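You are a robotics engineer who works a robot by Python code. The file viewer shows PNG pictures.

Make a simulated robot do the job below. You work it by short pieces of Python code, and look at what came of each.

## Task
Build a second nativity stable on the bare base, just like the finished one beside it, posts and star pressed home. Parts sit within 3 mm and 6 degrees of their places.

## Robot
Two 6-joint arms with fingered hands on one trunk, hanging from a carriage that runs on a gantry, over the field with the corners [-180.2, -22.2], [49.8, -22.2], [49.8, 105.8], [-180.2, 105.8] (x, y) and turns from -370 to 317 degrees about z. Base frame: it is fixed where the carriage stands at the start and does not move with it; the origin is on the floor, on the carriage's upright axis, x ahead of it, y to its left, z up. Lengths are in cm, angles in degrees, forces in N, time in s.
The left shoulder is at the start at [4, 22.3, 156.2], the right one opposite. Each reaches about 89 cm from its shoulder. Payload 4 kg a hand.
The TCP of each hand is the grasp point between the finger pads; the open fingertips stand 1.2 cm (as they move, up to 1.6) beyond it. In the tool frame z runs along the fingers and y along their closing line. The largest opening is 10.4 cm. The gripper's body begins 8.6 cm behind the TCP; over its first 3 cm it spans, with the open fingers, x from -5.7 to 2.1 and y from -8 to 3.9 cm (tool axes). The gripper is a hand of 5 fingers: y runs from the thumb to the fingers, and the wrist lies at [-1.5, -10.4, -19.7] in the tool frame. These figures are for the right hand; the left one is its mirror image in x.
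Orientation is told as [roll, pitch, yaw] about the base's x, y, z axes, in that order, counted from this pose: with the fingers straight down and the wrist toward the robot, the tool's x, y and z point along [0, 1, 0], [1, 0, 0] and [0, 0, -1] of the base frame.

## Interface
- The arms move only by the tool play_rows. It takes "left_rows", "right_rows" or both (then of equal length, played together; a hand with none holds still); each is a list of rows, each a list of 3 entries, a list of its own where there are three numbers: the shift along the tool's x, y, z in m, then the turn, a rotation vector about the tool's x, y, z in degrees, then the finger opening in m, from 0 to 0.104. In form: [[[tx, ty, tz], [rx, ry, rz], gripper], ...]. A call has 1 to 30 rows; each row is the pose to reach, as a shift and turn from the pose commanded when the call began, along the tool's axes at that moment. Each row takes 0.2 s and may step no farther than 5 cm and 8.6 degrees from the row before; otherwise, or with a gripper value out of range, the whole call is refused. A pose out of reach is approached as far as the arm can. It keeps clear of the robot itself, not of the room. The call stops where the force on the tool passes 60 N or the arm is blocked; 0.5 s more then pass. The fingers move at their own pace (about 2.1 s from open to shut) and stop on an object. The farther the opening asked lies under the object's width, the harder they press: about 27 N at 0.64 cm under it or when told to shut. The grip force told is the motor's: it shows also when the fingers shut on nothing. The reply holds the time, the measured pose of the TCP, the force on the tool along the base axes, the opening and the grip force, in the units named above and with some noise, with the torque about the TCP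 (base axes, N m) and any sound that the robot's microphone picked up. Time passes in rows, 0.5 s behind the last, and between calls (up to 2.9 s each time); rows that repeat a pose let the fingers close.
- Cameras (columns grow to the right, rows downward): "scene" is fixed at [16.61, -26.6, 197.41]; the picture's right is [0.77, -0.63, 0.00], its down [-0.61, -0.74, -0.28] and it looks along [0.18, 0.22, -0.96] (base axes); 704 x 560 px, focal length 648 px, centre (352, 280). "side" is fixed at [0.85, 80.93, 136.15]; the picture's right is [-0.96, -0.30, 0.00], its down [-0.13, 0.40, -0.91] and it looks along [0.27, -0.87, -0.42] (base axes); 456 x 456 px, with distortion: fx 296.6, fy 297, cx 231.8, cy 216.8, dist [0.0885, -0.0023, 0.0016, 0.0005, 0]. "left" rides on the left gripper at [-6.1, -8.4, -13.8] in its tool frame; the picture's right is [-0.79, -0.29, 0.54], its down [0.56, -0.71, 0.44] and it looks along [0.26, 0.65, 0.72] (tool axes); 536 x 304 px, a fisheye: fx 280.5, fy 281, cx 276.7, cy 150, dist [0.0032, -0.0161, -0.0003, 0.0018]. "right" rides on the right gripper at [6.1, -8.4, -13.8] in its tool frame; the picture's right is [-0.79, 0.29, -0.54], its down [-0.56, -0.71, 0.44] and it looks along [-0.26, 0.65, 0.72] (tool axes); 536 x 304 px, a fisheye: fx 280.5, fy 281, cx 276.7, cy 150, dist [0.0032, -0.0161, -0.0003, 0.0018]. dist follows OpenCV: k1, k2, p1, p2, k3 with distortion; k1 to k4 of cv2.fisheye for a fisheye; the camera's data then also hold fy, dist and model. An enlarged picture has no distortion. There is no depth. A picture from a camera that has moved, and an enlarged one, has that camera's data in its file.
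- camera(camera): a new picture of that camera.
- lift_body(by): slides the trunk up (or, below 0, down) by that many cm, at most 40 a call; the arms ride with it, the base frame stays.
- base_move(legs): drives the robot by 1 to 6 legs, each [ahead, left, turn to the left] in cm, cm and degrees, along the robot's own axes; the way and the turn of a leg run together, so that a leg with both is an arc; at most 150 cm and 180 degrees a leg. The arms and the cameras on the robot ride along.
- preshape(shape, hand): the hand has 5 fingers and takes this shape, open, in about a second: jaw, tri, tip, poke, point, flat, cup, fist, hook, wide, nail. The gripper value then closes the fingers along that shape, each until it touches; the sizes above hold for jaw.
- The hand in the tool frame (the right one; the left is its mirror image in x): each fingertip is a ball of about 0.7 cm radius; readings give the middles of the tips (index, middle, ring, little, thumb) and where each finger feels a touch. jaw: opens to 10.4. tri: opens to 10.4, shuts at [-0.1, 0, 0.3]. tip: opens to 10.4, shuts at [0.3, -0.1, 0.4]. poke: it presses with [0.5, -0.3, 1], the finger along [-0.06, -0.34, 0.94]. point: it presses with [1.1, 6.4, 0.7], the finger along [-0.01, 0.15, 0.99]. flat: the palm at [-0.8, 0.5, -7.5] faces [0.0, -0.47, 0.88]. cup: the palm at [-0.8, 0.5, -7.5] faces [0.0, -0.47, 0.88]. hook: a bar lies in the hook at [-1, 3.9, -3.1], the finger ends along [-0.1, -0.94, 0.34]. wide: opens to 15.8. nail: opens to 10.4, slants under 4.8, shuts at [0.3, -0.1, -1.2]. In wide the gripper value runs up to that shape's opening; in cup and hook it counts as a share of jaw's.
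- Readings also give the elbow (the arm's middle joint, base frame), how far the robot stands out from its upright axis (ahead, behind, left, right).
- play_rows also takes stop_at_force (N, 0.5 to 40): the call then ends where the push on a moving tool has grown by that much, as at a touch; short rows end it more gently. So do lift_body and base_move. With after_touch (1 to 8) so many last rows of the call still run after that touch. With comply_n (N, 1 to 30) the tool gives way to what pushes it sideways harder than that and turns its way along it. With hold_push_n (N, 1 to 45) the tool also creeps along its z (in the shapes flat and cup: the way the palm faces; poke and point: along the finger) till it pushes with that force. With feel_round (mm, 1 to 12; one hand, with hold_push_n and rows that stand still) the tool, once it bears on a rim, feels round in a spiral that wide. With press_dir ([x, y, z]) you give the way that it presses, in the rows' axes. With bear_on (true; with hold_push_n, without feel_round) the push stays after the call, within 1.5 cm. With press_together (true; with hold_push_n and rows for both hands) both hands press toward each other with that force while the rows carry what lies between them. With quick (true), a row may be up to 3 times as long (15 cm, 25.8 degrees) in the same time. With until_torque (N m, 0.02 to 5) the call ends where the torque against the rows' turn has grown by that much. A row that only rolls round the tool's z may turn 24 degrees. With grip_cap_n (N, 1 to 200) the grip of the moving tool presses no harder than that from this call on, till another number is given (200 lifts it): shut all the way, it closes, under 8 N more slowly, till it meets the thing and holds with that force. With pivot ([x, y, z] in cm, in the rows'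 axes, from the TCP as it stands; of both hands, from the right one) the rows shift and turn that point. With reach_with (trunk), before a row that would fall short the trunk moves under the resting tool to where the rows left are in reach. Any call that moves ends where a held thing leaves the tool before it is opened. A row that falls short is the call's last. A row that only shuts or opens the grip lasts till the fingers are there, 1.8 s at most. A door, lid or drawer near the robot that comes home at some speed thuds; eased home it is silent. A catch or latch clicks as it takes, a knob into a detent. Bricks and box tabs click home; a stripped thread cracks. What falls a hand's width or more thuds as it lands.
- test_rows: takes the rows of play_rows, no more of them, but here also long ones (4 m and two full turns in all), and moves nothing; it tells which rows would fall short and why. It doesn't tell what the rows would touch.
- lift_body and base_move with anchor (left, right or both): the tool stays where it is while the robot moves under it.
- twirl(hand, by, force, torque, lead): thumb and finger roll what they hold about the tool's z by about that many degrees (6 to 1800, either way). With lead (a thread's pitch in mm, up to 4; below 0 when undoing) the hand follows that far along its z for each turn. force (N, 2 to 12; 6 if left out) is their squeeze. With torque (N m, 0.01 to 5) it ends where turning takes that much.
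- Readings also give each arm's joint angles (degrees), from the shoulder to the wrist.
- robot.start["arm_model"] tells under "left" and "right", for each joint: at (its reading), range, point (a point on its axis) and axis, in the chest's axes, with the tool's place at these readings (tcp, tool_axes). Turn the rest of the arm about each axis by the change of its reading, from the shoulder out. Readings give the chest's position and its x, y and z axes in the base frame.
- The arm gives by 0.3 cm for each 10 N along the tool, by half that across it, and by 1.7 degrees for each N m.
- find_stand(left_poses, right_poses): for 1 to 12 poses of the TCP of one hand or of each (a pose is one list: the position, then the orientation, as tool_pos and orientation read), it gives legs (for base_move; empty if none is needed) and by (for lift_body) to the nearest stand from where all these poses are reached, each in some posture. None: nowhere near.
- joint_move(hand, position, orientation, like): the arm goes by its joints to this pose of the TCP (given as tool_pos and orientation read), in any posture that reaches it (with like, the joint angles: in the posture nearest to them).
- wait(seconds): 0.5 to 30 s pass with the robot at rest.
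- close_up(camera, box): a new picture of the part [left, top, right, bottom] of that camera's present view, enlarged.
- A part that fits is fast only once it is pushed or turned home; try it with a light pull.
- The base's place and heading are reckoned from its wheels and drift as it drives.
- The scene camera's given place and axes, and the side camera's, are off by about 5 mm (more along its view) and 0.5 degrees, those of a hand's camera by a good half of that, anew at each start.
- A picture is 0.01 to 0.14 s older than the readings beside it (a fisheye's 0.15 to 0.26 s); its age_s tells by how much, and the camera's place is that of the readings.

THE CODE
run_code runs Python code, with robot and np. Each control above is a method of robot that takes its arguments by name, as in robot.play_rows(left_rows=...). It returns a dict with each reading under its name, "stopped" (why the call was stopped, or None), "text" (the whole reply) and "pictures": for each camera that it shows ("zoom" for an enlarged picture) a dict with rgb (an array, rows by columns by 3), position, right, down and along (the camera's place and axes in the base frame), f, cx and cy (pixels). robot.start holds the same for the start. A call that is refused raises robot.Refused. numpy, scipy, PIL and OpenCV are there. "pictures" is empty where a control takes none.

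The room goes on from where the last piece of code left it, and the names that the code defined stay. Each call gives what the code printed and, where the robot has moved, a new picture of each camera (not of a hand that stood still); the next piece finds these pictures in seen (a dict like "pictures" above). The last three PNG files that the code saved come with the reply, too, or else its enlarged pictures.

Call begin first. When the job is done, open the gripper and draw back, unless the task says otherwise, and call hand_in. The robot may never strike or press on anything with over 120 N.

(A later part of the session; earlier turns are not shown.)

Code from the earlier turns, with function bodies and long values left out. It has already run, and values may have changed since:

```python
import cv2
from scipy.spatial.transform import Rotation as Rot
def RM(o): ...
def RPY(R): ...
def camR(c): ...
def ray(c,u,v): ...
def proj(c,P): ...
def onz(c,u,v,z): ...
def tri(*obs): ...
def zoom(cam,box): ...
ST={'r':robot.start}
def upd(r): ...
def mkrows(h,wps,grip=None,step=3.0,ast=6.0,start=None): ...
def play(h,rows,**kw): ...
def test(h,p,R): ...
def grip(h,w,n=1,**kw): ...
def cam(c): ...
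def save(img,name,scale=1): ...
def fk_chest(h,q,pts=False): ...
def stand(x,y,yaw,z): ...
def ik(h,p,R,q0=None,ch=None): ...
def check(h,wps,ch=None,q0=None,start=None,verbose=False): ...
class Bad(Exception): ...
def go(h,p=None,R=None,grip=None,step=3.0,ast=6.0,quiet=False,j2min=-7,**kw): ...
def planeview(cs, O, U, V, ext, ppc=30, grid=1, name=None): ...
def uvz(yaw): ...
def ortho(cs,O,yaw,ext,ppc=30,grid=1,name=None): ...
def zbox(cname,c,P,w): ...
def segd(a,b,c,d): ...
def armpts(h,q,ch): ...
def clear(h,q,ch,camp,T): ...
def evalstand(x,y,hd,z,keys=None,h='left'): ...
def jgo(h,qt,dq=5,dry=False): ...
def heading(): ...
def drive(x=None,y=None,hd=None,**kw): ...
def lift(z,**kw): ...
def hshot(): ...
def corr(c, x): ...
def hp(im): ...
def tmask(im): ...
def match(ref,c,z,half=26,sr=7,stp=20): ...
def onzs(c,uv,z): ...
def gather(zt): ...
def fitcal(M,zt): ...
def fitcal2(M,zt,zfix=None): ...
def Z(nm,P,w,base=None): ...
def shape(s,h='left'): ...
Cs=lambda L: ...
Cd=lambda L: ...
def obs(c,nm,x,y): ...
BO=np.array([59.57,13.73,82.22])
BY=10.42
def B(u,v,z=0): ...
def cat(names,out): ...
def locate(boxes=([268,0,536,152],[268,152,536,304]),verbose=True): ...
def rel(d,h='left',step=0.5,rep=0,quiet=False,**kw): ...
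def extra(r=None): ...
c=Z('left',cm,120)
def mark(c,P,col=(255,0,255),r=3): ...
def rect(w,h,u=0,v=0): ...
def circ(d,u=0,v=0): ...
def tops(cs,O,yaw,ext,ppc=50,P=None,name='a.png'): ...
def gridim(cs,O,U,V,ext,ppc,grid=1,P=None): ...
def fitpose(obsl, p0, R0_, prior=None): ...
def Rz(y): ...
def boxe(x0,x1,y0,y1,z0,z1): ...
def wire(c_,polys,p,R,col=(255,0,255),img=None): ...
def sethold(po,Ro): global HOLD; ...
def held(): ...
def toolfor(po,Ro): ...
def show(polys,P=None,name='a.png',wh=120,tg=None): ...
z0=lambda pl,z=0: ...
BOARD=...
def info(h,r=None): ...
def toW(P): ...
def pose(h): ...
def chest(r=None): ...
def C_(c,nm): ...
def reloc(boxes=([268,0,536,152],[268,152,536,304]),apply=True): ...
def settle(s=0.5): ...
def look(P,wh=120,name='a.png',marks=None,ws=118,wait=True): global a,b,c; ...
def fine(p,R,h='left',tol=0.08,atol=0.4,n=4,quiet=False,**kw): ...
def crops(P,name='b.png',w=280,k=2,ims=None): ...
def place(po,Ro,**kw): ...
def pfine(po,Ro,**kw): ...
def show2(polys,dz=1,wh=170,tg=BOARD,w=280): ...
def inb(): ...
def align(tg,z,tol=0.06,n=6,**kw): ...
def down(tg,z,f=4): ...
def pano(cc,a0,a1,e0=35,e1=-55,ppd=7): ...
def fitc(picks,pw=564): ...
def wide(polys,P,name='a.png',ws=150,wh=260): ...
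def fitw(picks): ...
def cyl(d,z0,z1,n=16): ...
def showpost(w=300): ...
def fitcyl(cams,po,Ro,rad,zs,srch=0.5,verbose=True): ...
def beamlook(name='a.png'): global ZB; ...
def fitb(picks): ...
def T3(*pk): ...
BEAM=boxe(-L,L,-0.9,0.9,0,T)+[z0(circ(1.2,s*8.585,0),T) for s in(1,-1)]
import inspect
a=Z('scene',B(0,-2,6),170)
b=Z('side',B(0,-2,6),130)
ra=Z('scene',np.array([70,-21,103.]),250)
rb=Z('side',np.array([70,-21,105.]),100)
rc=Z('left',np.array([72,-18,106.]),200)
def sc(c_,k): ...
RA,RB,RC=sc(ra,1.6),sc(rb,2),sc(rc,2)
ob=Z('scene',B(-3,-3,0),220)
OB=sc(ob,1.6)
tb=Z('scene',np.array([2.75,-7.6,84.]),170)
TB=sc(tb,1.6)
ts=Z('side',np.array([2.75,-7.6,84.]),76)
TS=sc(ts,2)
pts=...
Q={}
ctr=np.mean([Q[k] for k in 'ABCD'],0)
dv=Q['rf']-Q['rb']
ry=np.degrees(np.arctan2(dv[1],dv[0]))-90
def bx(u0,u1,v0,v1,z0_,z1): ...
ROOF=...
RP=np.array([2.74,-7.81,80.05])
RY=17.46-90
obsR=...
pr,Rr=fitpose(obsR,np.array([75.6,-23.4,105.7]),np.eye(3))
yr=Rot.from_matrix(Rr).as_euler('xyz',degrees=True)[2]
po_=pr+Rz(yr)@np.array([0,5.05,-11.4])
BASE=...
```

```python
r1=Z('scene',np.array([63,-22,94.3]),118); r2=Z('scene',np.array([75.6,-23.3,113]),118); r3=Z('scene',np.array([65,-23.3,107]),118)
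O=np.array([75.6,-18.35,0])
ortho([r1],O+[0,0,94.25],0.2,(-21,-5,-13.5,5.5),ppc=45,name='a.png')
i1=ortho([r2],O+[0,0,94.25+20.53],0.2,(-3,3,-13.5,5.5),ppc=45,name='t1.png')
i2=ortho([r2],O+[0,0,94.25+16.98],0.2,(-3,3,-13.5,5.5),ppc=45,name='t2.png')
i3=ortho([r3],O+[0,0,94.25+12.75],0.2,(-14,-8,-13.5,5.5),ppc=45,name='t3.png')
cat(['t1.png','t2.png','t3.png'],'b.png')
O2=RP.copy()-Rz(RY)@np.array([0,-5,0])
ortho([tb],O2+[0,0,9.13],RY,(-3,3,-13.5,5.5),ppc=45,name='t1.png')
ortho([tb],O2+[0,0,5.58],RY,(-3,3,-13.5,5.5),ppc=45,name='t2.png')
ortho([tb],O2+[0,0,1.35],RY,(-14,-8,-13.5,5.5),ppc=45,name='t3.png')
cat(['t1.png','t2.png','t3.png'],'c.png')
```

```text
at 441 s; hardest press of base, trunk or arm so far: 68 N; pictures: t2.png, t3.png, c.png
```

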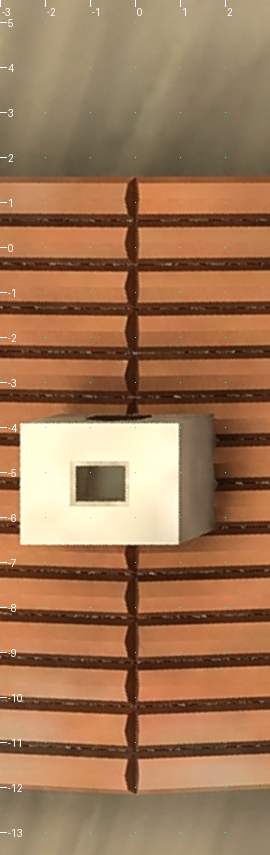

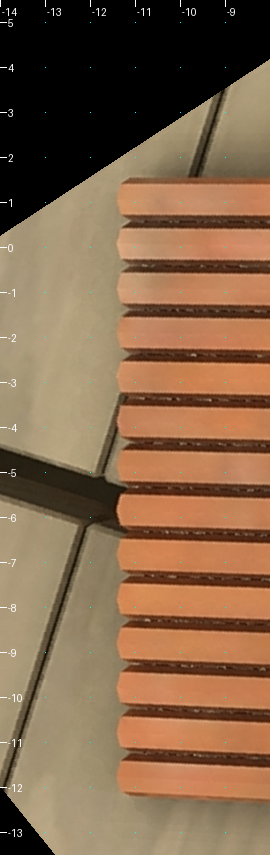

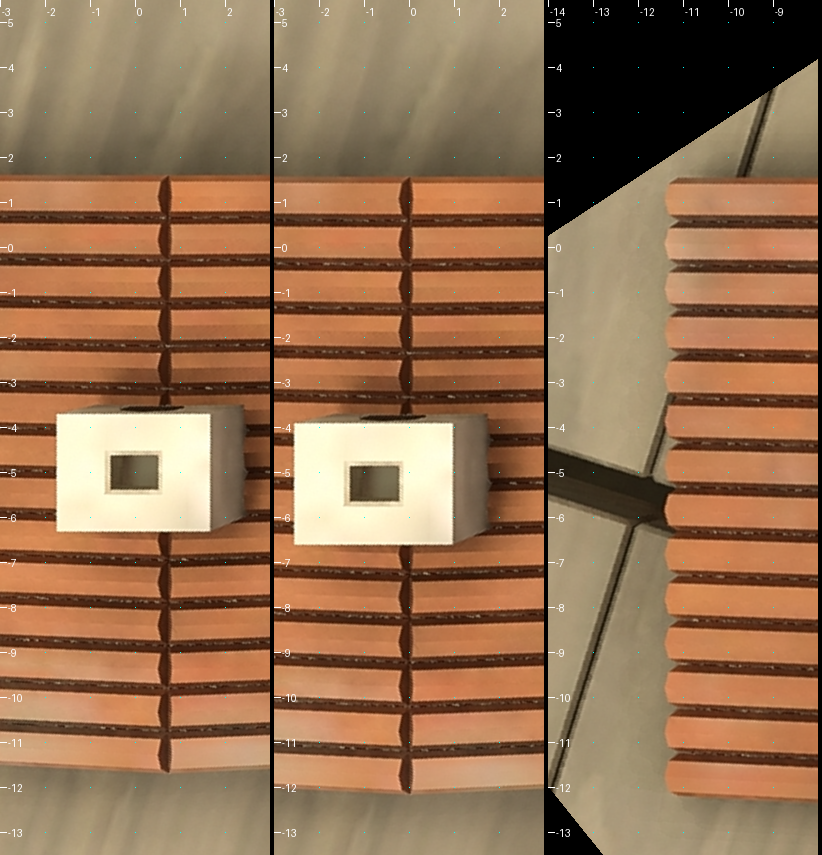

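View a.png

```text
The path a.png is not an absolute path, it should start with `/`. Maybe you meant /a.png?
```

```python
cat(['a.png','b.png'],'c.png')
```

```text
at 441 s; hardest press of base, trunk or arm so far: 68 N; pictures: c.png
```

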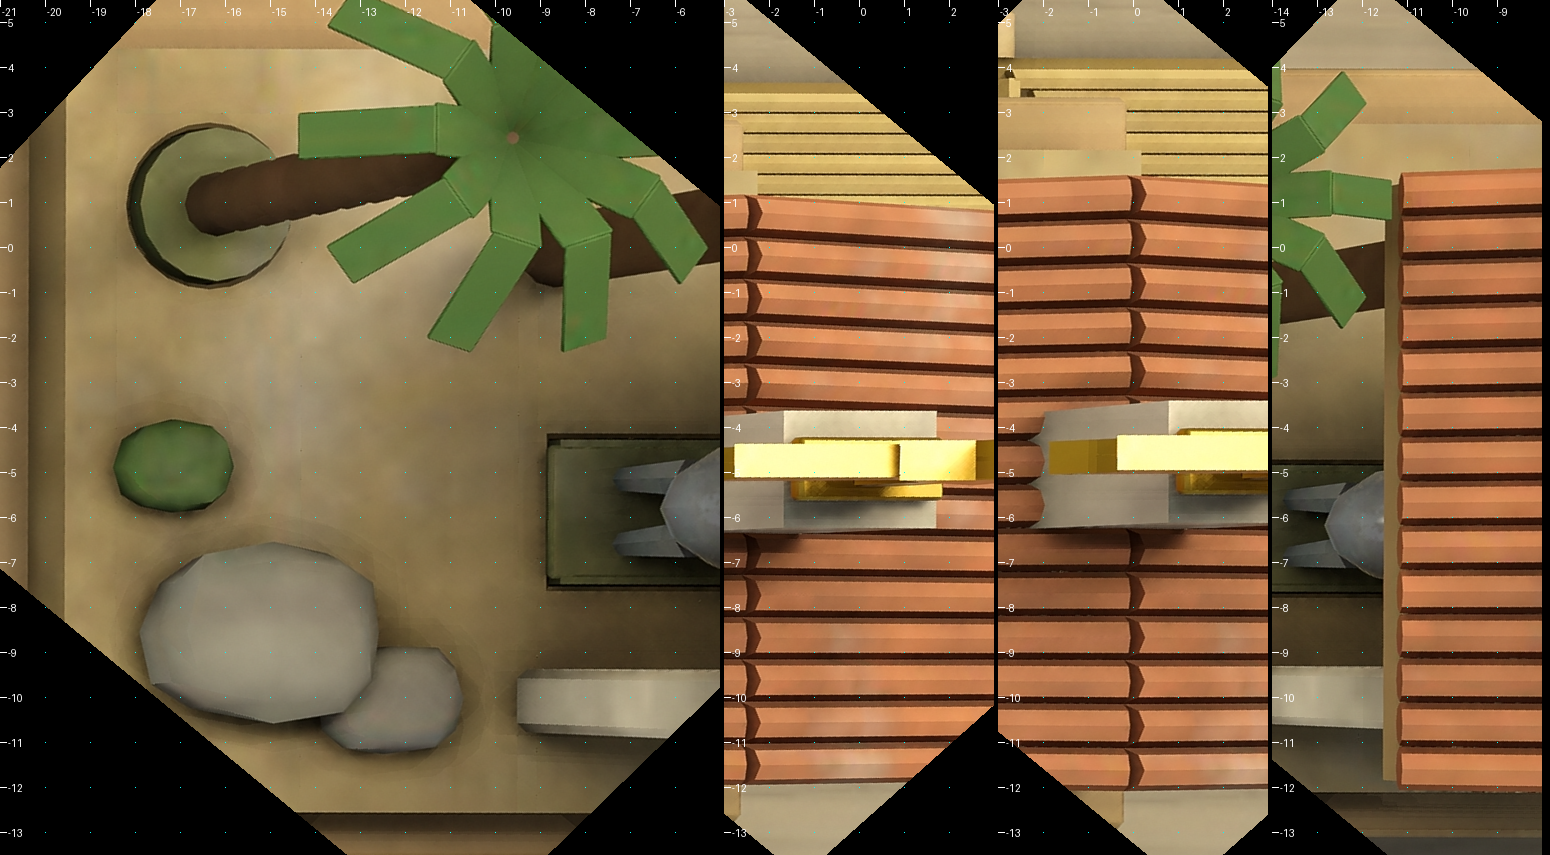

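```python
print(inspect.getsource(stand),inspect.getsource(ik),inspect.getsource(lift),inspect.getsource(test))
info('left'); print(ST['r']['left_joint angles'],ST['r']['left_elbow'],chest()[0],heading())
print([ (j['at'],j['range']) for j in robot.start['arm_model']['left']['joints']] if 'joints' in robot.start['arm_model']['left'] else robot.start['arm_model']['left'])
print([l for l in ST['r']['text'].split('\n') if 'stands' in l or 'right_tool' in l or 'right_elbow' in l])
```

```text
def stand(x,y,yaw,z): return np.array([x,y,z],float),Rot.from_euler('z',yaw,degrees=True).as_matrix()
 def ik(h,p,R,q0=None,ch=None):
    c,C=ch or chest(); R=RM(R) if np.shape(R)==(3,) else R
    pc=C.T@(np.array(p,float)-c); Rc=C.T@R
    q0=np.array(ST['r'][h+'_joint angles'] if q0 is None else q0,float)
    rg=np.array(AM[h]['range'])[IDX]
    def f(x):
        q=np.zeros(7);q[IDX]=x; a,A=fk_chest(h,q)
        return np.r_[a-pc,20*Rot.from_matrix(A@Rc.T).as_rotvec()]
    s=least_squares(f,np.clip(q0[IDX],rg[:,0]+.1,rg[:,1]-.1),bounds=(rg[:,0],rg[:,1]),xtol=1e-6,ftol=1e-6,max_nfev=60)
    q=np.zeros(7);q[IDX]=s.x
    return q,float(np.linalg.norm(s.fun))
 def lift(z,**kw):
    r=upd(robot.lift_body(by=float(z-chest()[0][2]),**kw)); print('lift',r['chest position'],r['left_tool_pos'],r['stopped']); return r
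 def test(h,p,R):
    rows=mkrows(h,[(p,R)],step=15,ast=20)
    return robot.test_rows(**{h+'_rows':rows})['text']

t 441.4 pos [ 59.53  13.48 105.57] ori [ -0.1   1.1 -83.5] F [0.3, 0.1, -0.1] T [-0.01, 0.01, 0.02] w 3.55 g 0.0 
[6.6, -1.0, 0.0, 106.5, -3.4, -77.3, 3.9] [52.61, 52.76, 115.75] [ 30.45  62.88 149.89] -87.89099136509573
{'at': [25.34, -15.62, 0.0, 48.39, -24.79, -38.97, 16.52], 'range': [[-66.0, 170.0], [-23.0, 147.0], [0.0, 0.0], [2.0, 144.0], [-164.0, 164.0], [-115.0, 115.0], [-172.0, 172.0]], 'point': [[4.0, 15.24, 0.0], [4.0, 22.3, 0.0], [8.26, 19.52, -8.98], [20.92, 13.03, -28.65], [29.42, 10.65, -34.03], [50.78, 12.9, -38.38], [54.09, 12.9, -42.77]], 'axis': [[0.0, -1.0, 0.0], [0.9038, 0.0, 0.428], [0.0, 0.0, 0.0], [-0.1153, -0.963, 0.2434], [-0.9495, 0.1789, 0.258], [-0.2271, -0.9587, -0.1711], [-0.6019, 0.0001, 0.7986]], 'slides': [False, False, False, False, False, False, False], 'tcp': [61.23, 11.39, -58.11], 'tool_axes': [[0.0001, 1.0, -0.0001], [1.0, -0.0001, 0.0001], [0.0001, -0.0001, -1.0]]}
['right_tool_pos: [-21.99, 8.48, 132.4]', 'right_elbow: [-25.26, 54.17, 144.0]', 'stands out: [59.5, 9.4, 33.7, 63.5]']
at 441 s; hardest press of base, trunk or arm so far: 68 N; pictures: none, as the robot has not moved
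```

```python
GP=np.array([2.74,-7.81,87.6]); GY=17.46-180
q_now=np.array(ST['r']['left_joint angles'])
for hd in(-88,-105,-120):
  for (ah,lf) in[(50,30),(55,25),(55,15),(58,8),(52,20)]:
    d=Rz(hd)@np.array([ah,lf,0]); x,y=GP[0]-d[0],GP[1]-d[1]
    ch=stand(x,y,hd,148)
    s0=np.array([x,y,0])+Rz(hd)@np.array([50.4,27.3,104])
    Q,e=check('left',[(GP+[0,0,15],[0,0,GY]),(GP,None)],ch=ch,start=(s0,RM([0,0,hd+4.4])),q0=q_now)
    print(hd,ah,lf,round(x,1),round(y,1),round(e,2),Q[-1].round(0),Q[:,1].min().round(0))
```

```text
-88 50 30 -29.0 41.1 0.0 [ 24.  14.   0.  57.  51. -78. -89.] -1.0
-88 55 25 -24.2 46.3 0.0 [ 36.   8.   0.  38.  45. -72. -93.] -1.0
-88 55 15 -14.2 46.6 0.0 [ 32.  -2.   0.  46.  36. -70. -84.] -3.0
-88 58 8 -7.3 49.9 0.24 [ 48.  -8.   0.  17.  36. -55. -88.] -11.0
-88 52 20 -19.1 43.5 0.0 [ 25.   3.   0.  58.  40. -76. -84.] -1.0
-105 50 30 -13.3 48.3 0.0 [ 16.  14.   0.  67.  49. -70. -71.] -1.0
-105 55 25 -7.2 51.8 0.0 [ 26.   8.   0.  55.  42. -66. -72.] -1.0
-105 55 15 2.5 49.2 0.0 [ 24.  -3.   0.  58.  31. -64. -66.] -5.0
-105 58 8 10.0 50.3 0.0 [ 33. -10.   0.  43.  26. -56. -65.] -13.0
-105 52 20 -3.1 47.6 0.0 [ 18.   2.   0.  68.  36. -68. -67.] -1.0
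-120 50 30 1.8 50.5 0.0 [ 11.  13.   0.  74.  43. -62. -55.] -1.0
-120 55 25 8.6 52.3 0.0 [ 20.   6.   0.  63.  36. -59. -55.] -1.0
-120 55 15 17.2 47.3 0.0 [ 19.  -5.   0.  64.  23. -57. -50.] -8.0
-120 58 8 24.8 46.4 0.0 [ 27. -12.   0.  51.  16. -50. -47.] -17.0
-120 52 20 11.4 47.2 0.0 [ 13.   0.   0.  73.  28. -61. -51.] -1.0
at 441 s; hardest press of base, trunk or arm so far: 68 N; pictures: none, as the robot has not moved
```

```python
drive(12,46); drive(-21,45)
lift(148)
go('left',[GP[0]+3,GP[1]+2,104],[0,0,-120],grip=None)
go('left',[GP[0],GP[1],98],[0,0,GY])
grip('left',5.6,n=1)
print(ST['r']['left_joint angles'],ST['r']['left_elbow']); extra()
look(RP+[0,0,8],160,name=None)
cat([wire(k,ROOF,RP,Rz(RY)) for k in(a,b,c)],'a.png')
```

```text
drive [11.88, 46.1, -87.5] [11.76, 46.24, 149.95] -87.66 [41.07, -3.15, 105.64] [-0.1, 1.2, -83.3] None
drive [-21.16, 45.11, -87.6] [-21.01, 44.96, 149.9] -87.85 [8.14, -4.57, 105.6] [-0.1, 1.2, -83.5] None
lift [-21.14, 44.93, 147.92] [8.02, -4.51, 103.69] None
t 448.7 pos [  5.93  -5.93 103.97] ori [   0.1    0.1 -120.2] F [-0.6, 0.1, 0.1] T [0.0, -0.01, -0.01] w 3.55 g 0.0 
t 450.7 pos [ 2.54 -7.75 98.04] ori [   0.    -0.2 -162.2] F [-0.1, 0.3, 0.5] T [0.0, -0.01, 0.01] w 3.55 g 0.1 
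t 451.6 pos [ 2.54 -7.72 98.03] ori [  -0.1   -0.2 -162.1] F [0.8, 0.8, -0.3] T [0.04, -0.04, 0.02] w 5.39 g 0.0 
[24.0, 6.3, 0.0, 77.8, 41.7, -91.0, -71.5] [5.74, 25.02, 118.2]
   | left_mean force: [0.14, 0.31, 0.03] | left_fingertips: [[-0.91, 3.44, 0.4], [1.02, 3.54, 0.41], [2.63, -0.68, -5.5], [4.19, -0.81, -6.2], [0.0, -3.46, 0.25]]
at 452 s; hardest press of base, trunk or arm so far: 68 N; pictures: scene, right, left, side, a.png
```

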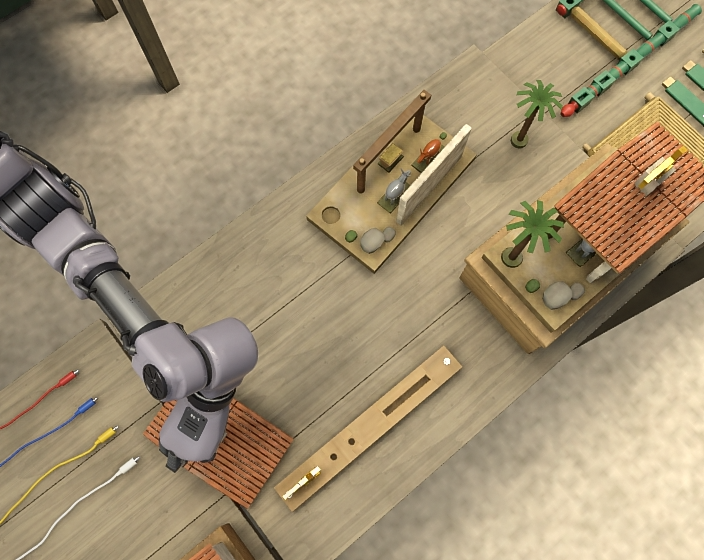

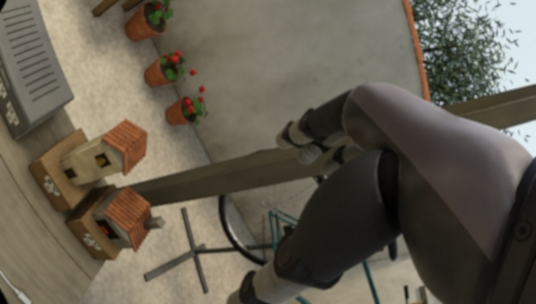

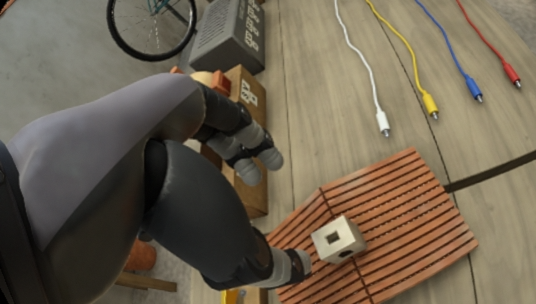

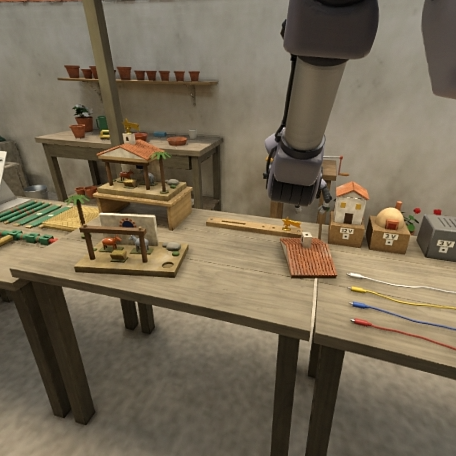

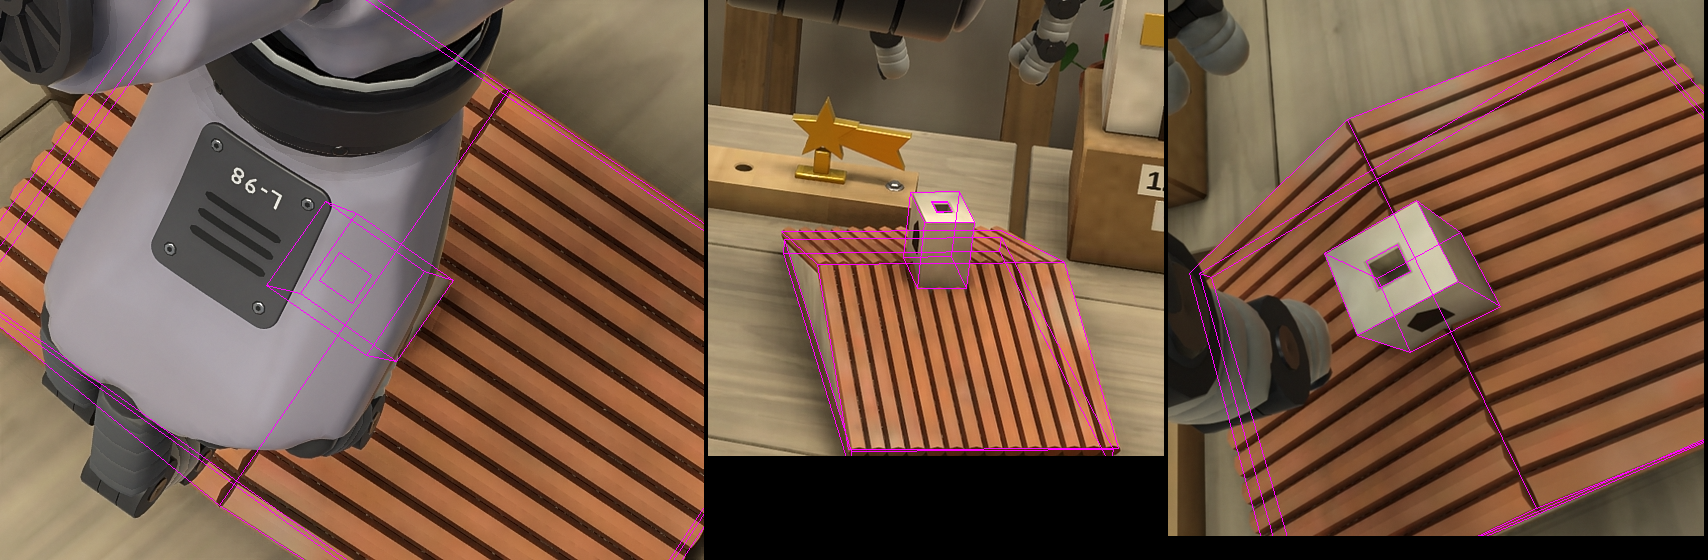

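```python
Rg=RM([0,0,GY]); pg=np.array([2.74,-7.81,87.55])+Rg@np.array([-0.03,0.15,0])
go('left',pg+[0,0,3.5],Rg)
fine(pg+[0,0,3.5],Rg,tol=0.12)
r=go('left',pg,Rg,step=1.0,stop_at_force=4); print(r['stopped'])
fine(pg,Rg,tol=0.1)
grip('left',0,n=2,grip_cap_n=25); extra()
look(RP+[0,0,7],160,name=None)
cat([wire(k,ROOF,RP,Rz(RY)) for k in(a,b,c)],'a.png')
```

```text
t 453.1 pos [ 2.77 -7.64 91.09] ori [   0.1    0.1 -162.8] F [0.3, 0.7, 0.4] T [-0.02, 0.0, -0.01] w 5.39 g 0.0 
t 455.3 pos [ 2.91 -8.12 91.26] ori [   0.2    0.1 -162.7] F [0.5, 0.2, 0.5] T [0.02, 0.01, 0.0] w 5.39 g 0.1 
t 457.2 pos [ 2.53 -7.82 87.51] ori [   0.2    0.1 -162.7] F [0.3, -0.5, 0.1] T [0.0, -0.01, 0.0] w 5.39 g 0.0 
None
t 457.2 pos [ 2.53 -7.82 87.51] ori [   0.2    0.1 -162.7] F [0.3, -0.5, 0.1] T [0.0, -0.01, 0.0] w 5.39 g 0.0 
t 459.1 pos [ 2.5  -7.75 87.48] ori [   0.1    0.1 -162.7] F [0.3, -0.1, 0.3] T [0.0, 0.04, -0.01] w 1.98 g 25.0 
   | left_mean force: [0.21, -0.05, -0.04] | left_fingertips: [[-0.75, 1.78, 0.4], [0.97, 1.61, 0.24], [2.62, -0.69, -5.83], [4.22, -0.91, -6.48], [0.06, -1.79, 0.3]] | left_touch: [[-0.65, 1.22, 0.27], [0.97, 1.24, 0.29], -, -, [-0.04, -1.46, 0.32]]
at 460 s; hardest press of base, trunk or arm so far: 68 N; pictures: scene, left, side, a.png
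```

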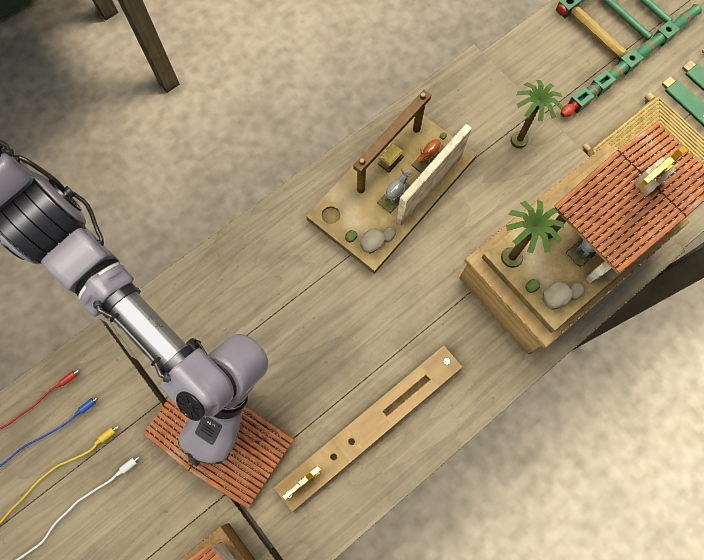

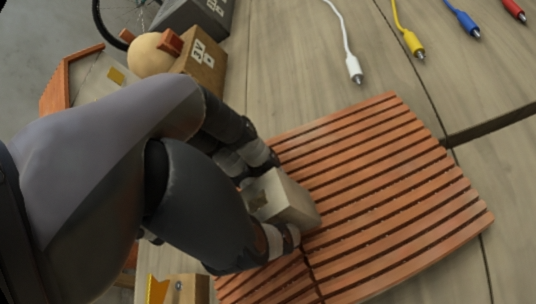

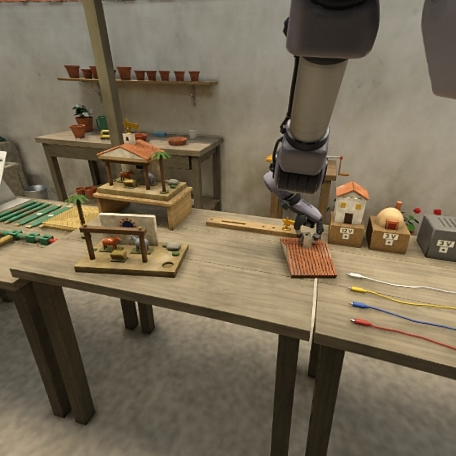

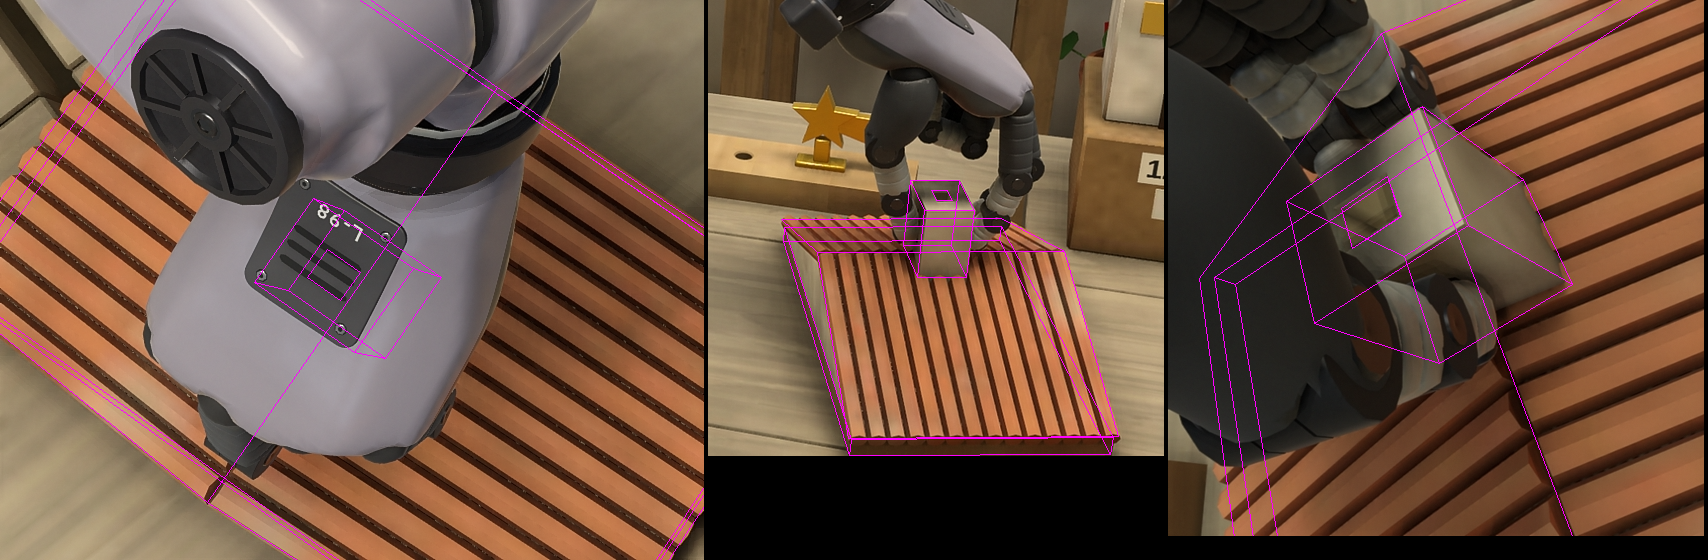

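```python
sethold(RP,Rz(RY))
rel([0,0,3],step=0.6,rep=2); extra()
po,Ro=held(); look(po+[0,0,4],260,name=None,ws=170)
cat([wire(k,ROOF,po,Ro) for k in(a,b,c)],'a.png')
```

```text
hold [ 0.12 -0.2   7.44]
t 461.4 pos [ 2.57 -7.68 90.56] ori [  -0.3    0.  -162.7] F [-0.2, -0.5, -4.5] T [-0.01, 0.01, 0.01] w 1.82 g 24.8 
   | left_mean force: [0.2, 0.28, -4.37] | left_fingertips: [[-0.75, 1.78, 0.4], [0.97, 1.7, 0.47], [2.71, -0.52, -6.52], [4.34, -0.73, -7.09], [0.06, -1.79, 0.3]] | left_touch: [[-0.73, 1.28, 0.39], [1.01, 1.33, 0.4], -, -, [0.04, -1.27, 0.3]]
at 462 s; hardest press of base, trunk or arm so far: 68 N; pictures: scene, left, side, a.png
```

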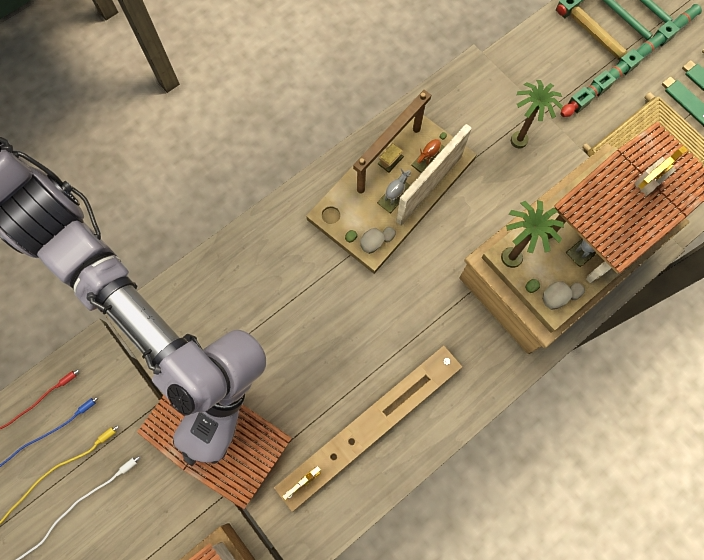

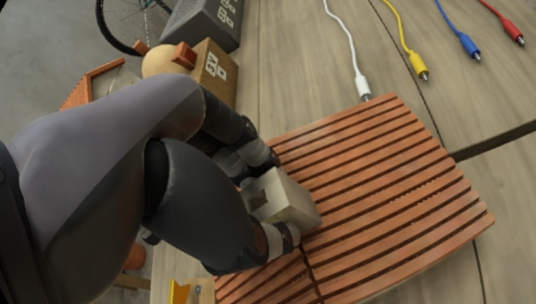

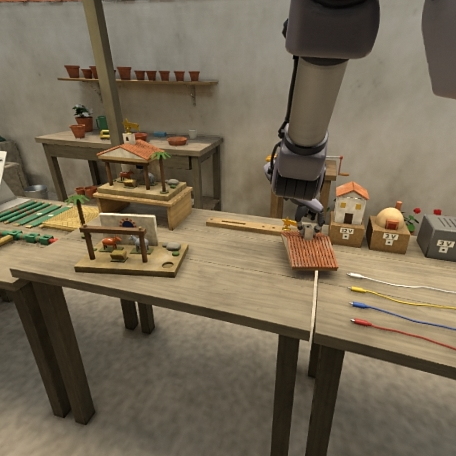

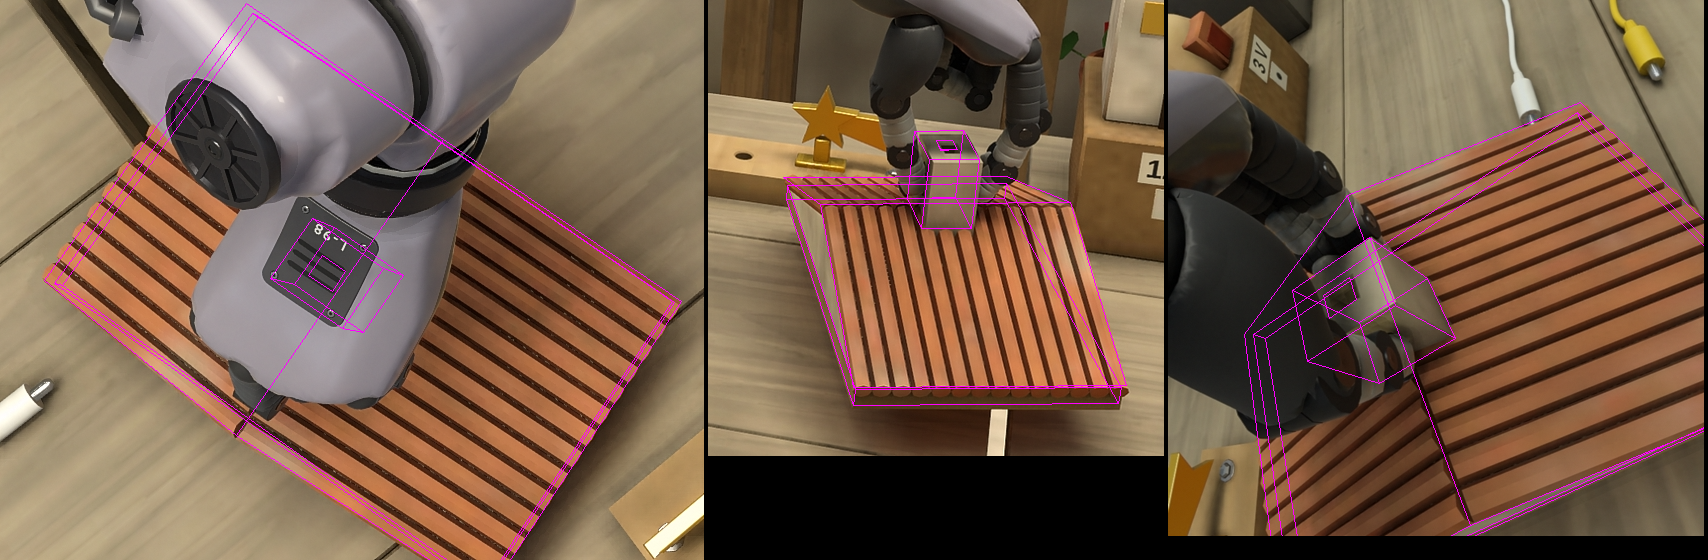

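```python
go('left',[5,-5,100],None,step=2.0)
go('left',[8,-5,106],[0,0,BY-90],step=2.0,ast=5)
extra()
po,Ro=held(); look(po+[0,0,4],260,name=None,ws=170)
cat([wire(k,ROOF,po,Ro) for k in(a,b,c)],'a.png')
```

```text
t 463.6 pos [ 4.8  -5.05 99.76] ori [  -0.2    0.  -162.7] F [0.1, 0.5, -4.1] T [-0.03, -0.03, 0.03] w 1.81 g 24.9 
t 467.5 pos [  8.03  -4.94 106.14] ori [ -0.1  -0.3 -79.5] F [-1.2, -0.1, -5.0] T [0.02, -0.01, -0.01] w 1.76 g 24.8 
   | left_fingertips: [[-0.75, 1.78, 0.4], [1.01, 1.57, 0.36], [2.71, -0.52, -6.52], [4.34, -0.73, -7.09], [-0.06, -1.8, 0.3]] | left_touch: [[-0.71, 1.2, 0.43], [0.94, 1.24, 0.29], -, -, [-0.02, -1.42, 0.3]]
at 468 s; hardest press of base, trunk or arm so far: 68 N; pictures: scene, left, side, a.png
```

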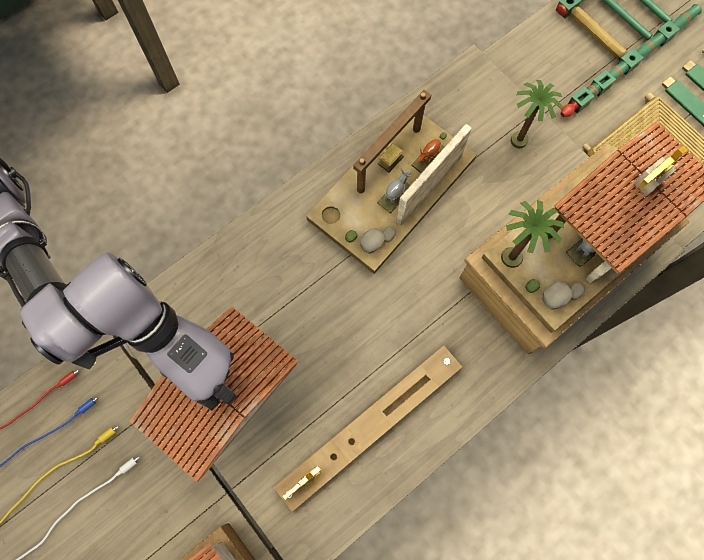

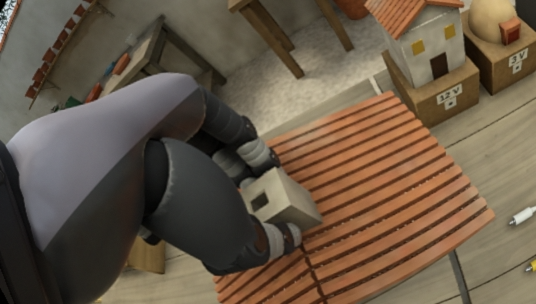

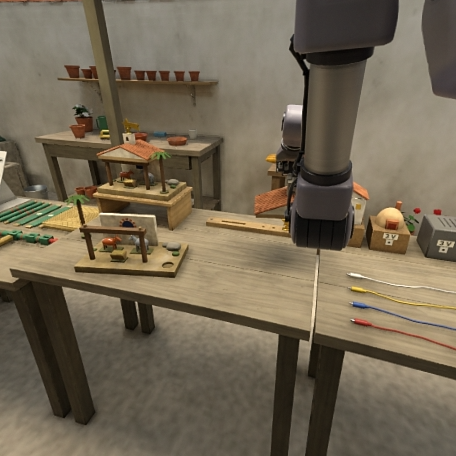

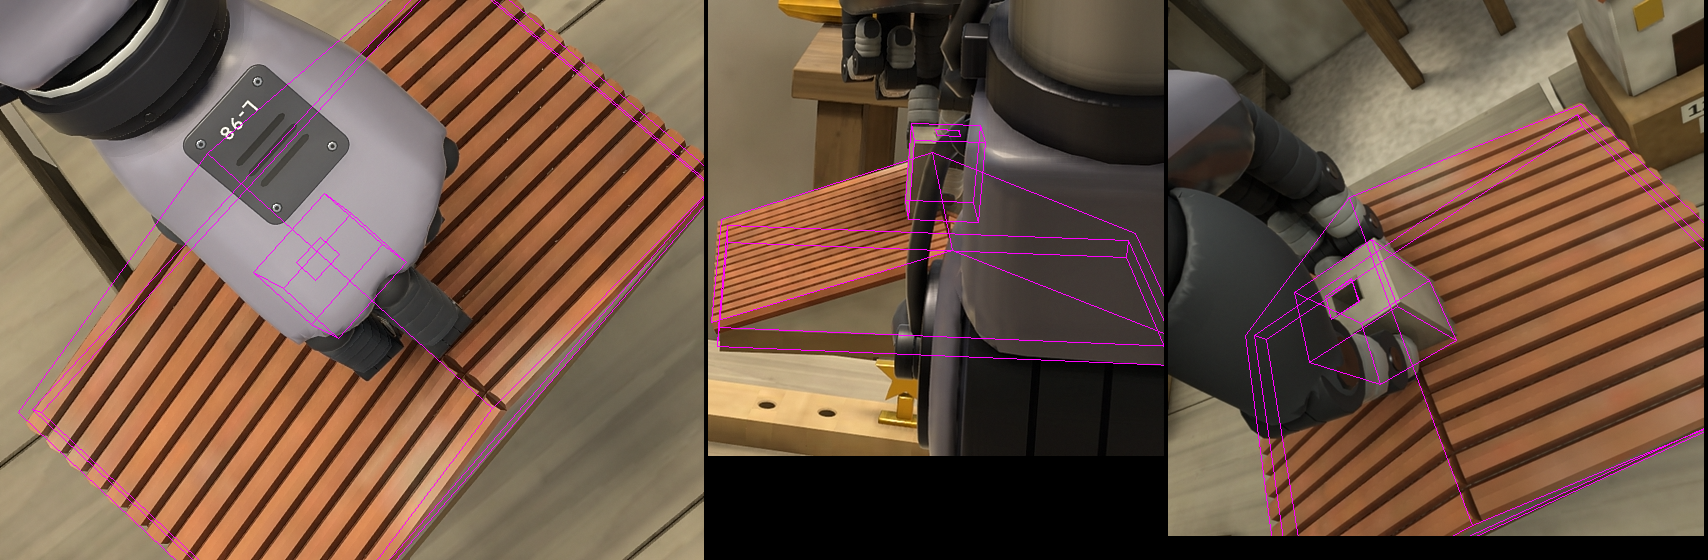

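```python
drive(12,46); drive(30.5,59.5)
extra()
rt=B(0,-4.87,11.4)
place(rt+[0,0,4.0],Rz(BY),step=1.5)
def rooflook(name='a.png'):
    global ZB
    settle(); po,Ro=held(); ZB=[[],[]]
    specs=[[('scene',(-10.8,6.3,0.5),118,300),('side',(-9.5,5.5,-0.3),76,170),('left',(-9.5,5.5,-0.3),150,536)],[('scene',(-10.8,-7,0.5),118,300),('side',(9.5,5.5,-0.3),76,170),('scene',(10.8,-7,0.5),118,300)]]
    rows=[]
    for k in range(2):
        out=[]
        for nm,m,w,ww in specs[k]:
            P=po+Ro@np.array(m); cc=Z(nm,P,w); u,v=proj(cc,P)[0]; H_,W_=cc['rgb'].shape[:2]; x=int(np.clip(u-ww/2,0,W_-ww)); y=int(np.clip(v-ww/2,0,H_-ww)); sc_=480/ww
            d=dict(cc); d['rgb']=cv2.resize(np.ascontiguousarray(cc['rgb'][y:y+ww,x:x+ww]),(480,480),interpolation=cv2.INTER_CUBIC)
            d['f']=cc['f']*sc_; d['cx']=(cc['cx']-x+.5)*sc_-.5; d['cy']=(cc['cy']-y+.5)*sc_-.5; ZB[k].append(d)
            im=wire(d,ROOF,po,Ro); im=wire(d,BEAM,B(0,0,9.98),Rz(BY),(0,255,255),im); out.append(im)
        rows.append(np.hstack(out))
    save(np.vstack(rows),name); save(np.vstack([np.hstack([d['rgb'] for d in L]) for L in ZB]),'b.png')
    print('held at',inb().round(2),Rot.from_matrix(Rz(BY).T@Ro).as_euler('xyz',degrees=True).round(1))
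rooflook()
```

```text
drive [10.99, 46.0, -87.8] [11.32, 45.97, 148.01] -87.84 [40.6, -3.96, 105.98] [-0.1, -0.3, -79.6] None
drive [30.19, 59.7, -88.6] [30.34, 59.51, 148.01] -88.32 [59.21, 9.3, 105.95] [-0.2, -0.3, -80.0] None
   | left_fingertips: [[-0.75, 1.78, 0.4], [1.01, 1.57, 0.36], [2.71, -0.52, -6.52], [4.34, -0.73, -7.09], [-0.06, -1.8, 0.3]] | left_touch: [[-0.67, 1.2, 0.47], [1.02, 1.18, 0.34], -, -, [-0.03, -1.38, 0.24]]
t 474.0 pos [ 60.17   8.91 105.22] ori [  0.3   0.1 -80. ] F [0.6, -0.3, -4.6] T [0.01, 0.01, 0.0] w 1.76 g 24.9 
held at [-0.12 -4.64 15.56] [-0.  -0.2 -0.3]
at 474 s; hardest press of base, trunk or arm so far: 68 N; pictures: scene, right, left, side, a.png, b.png
```

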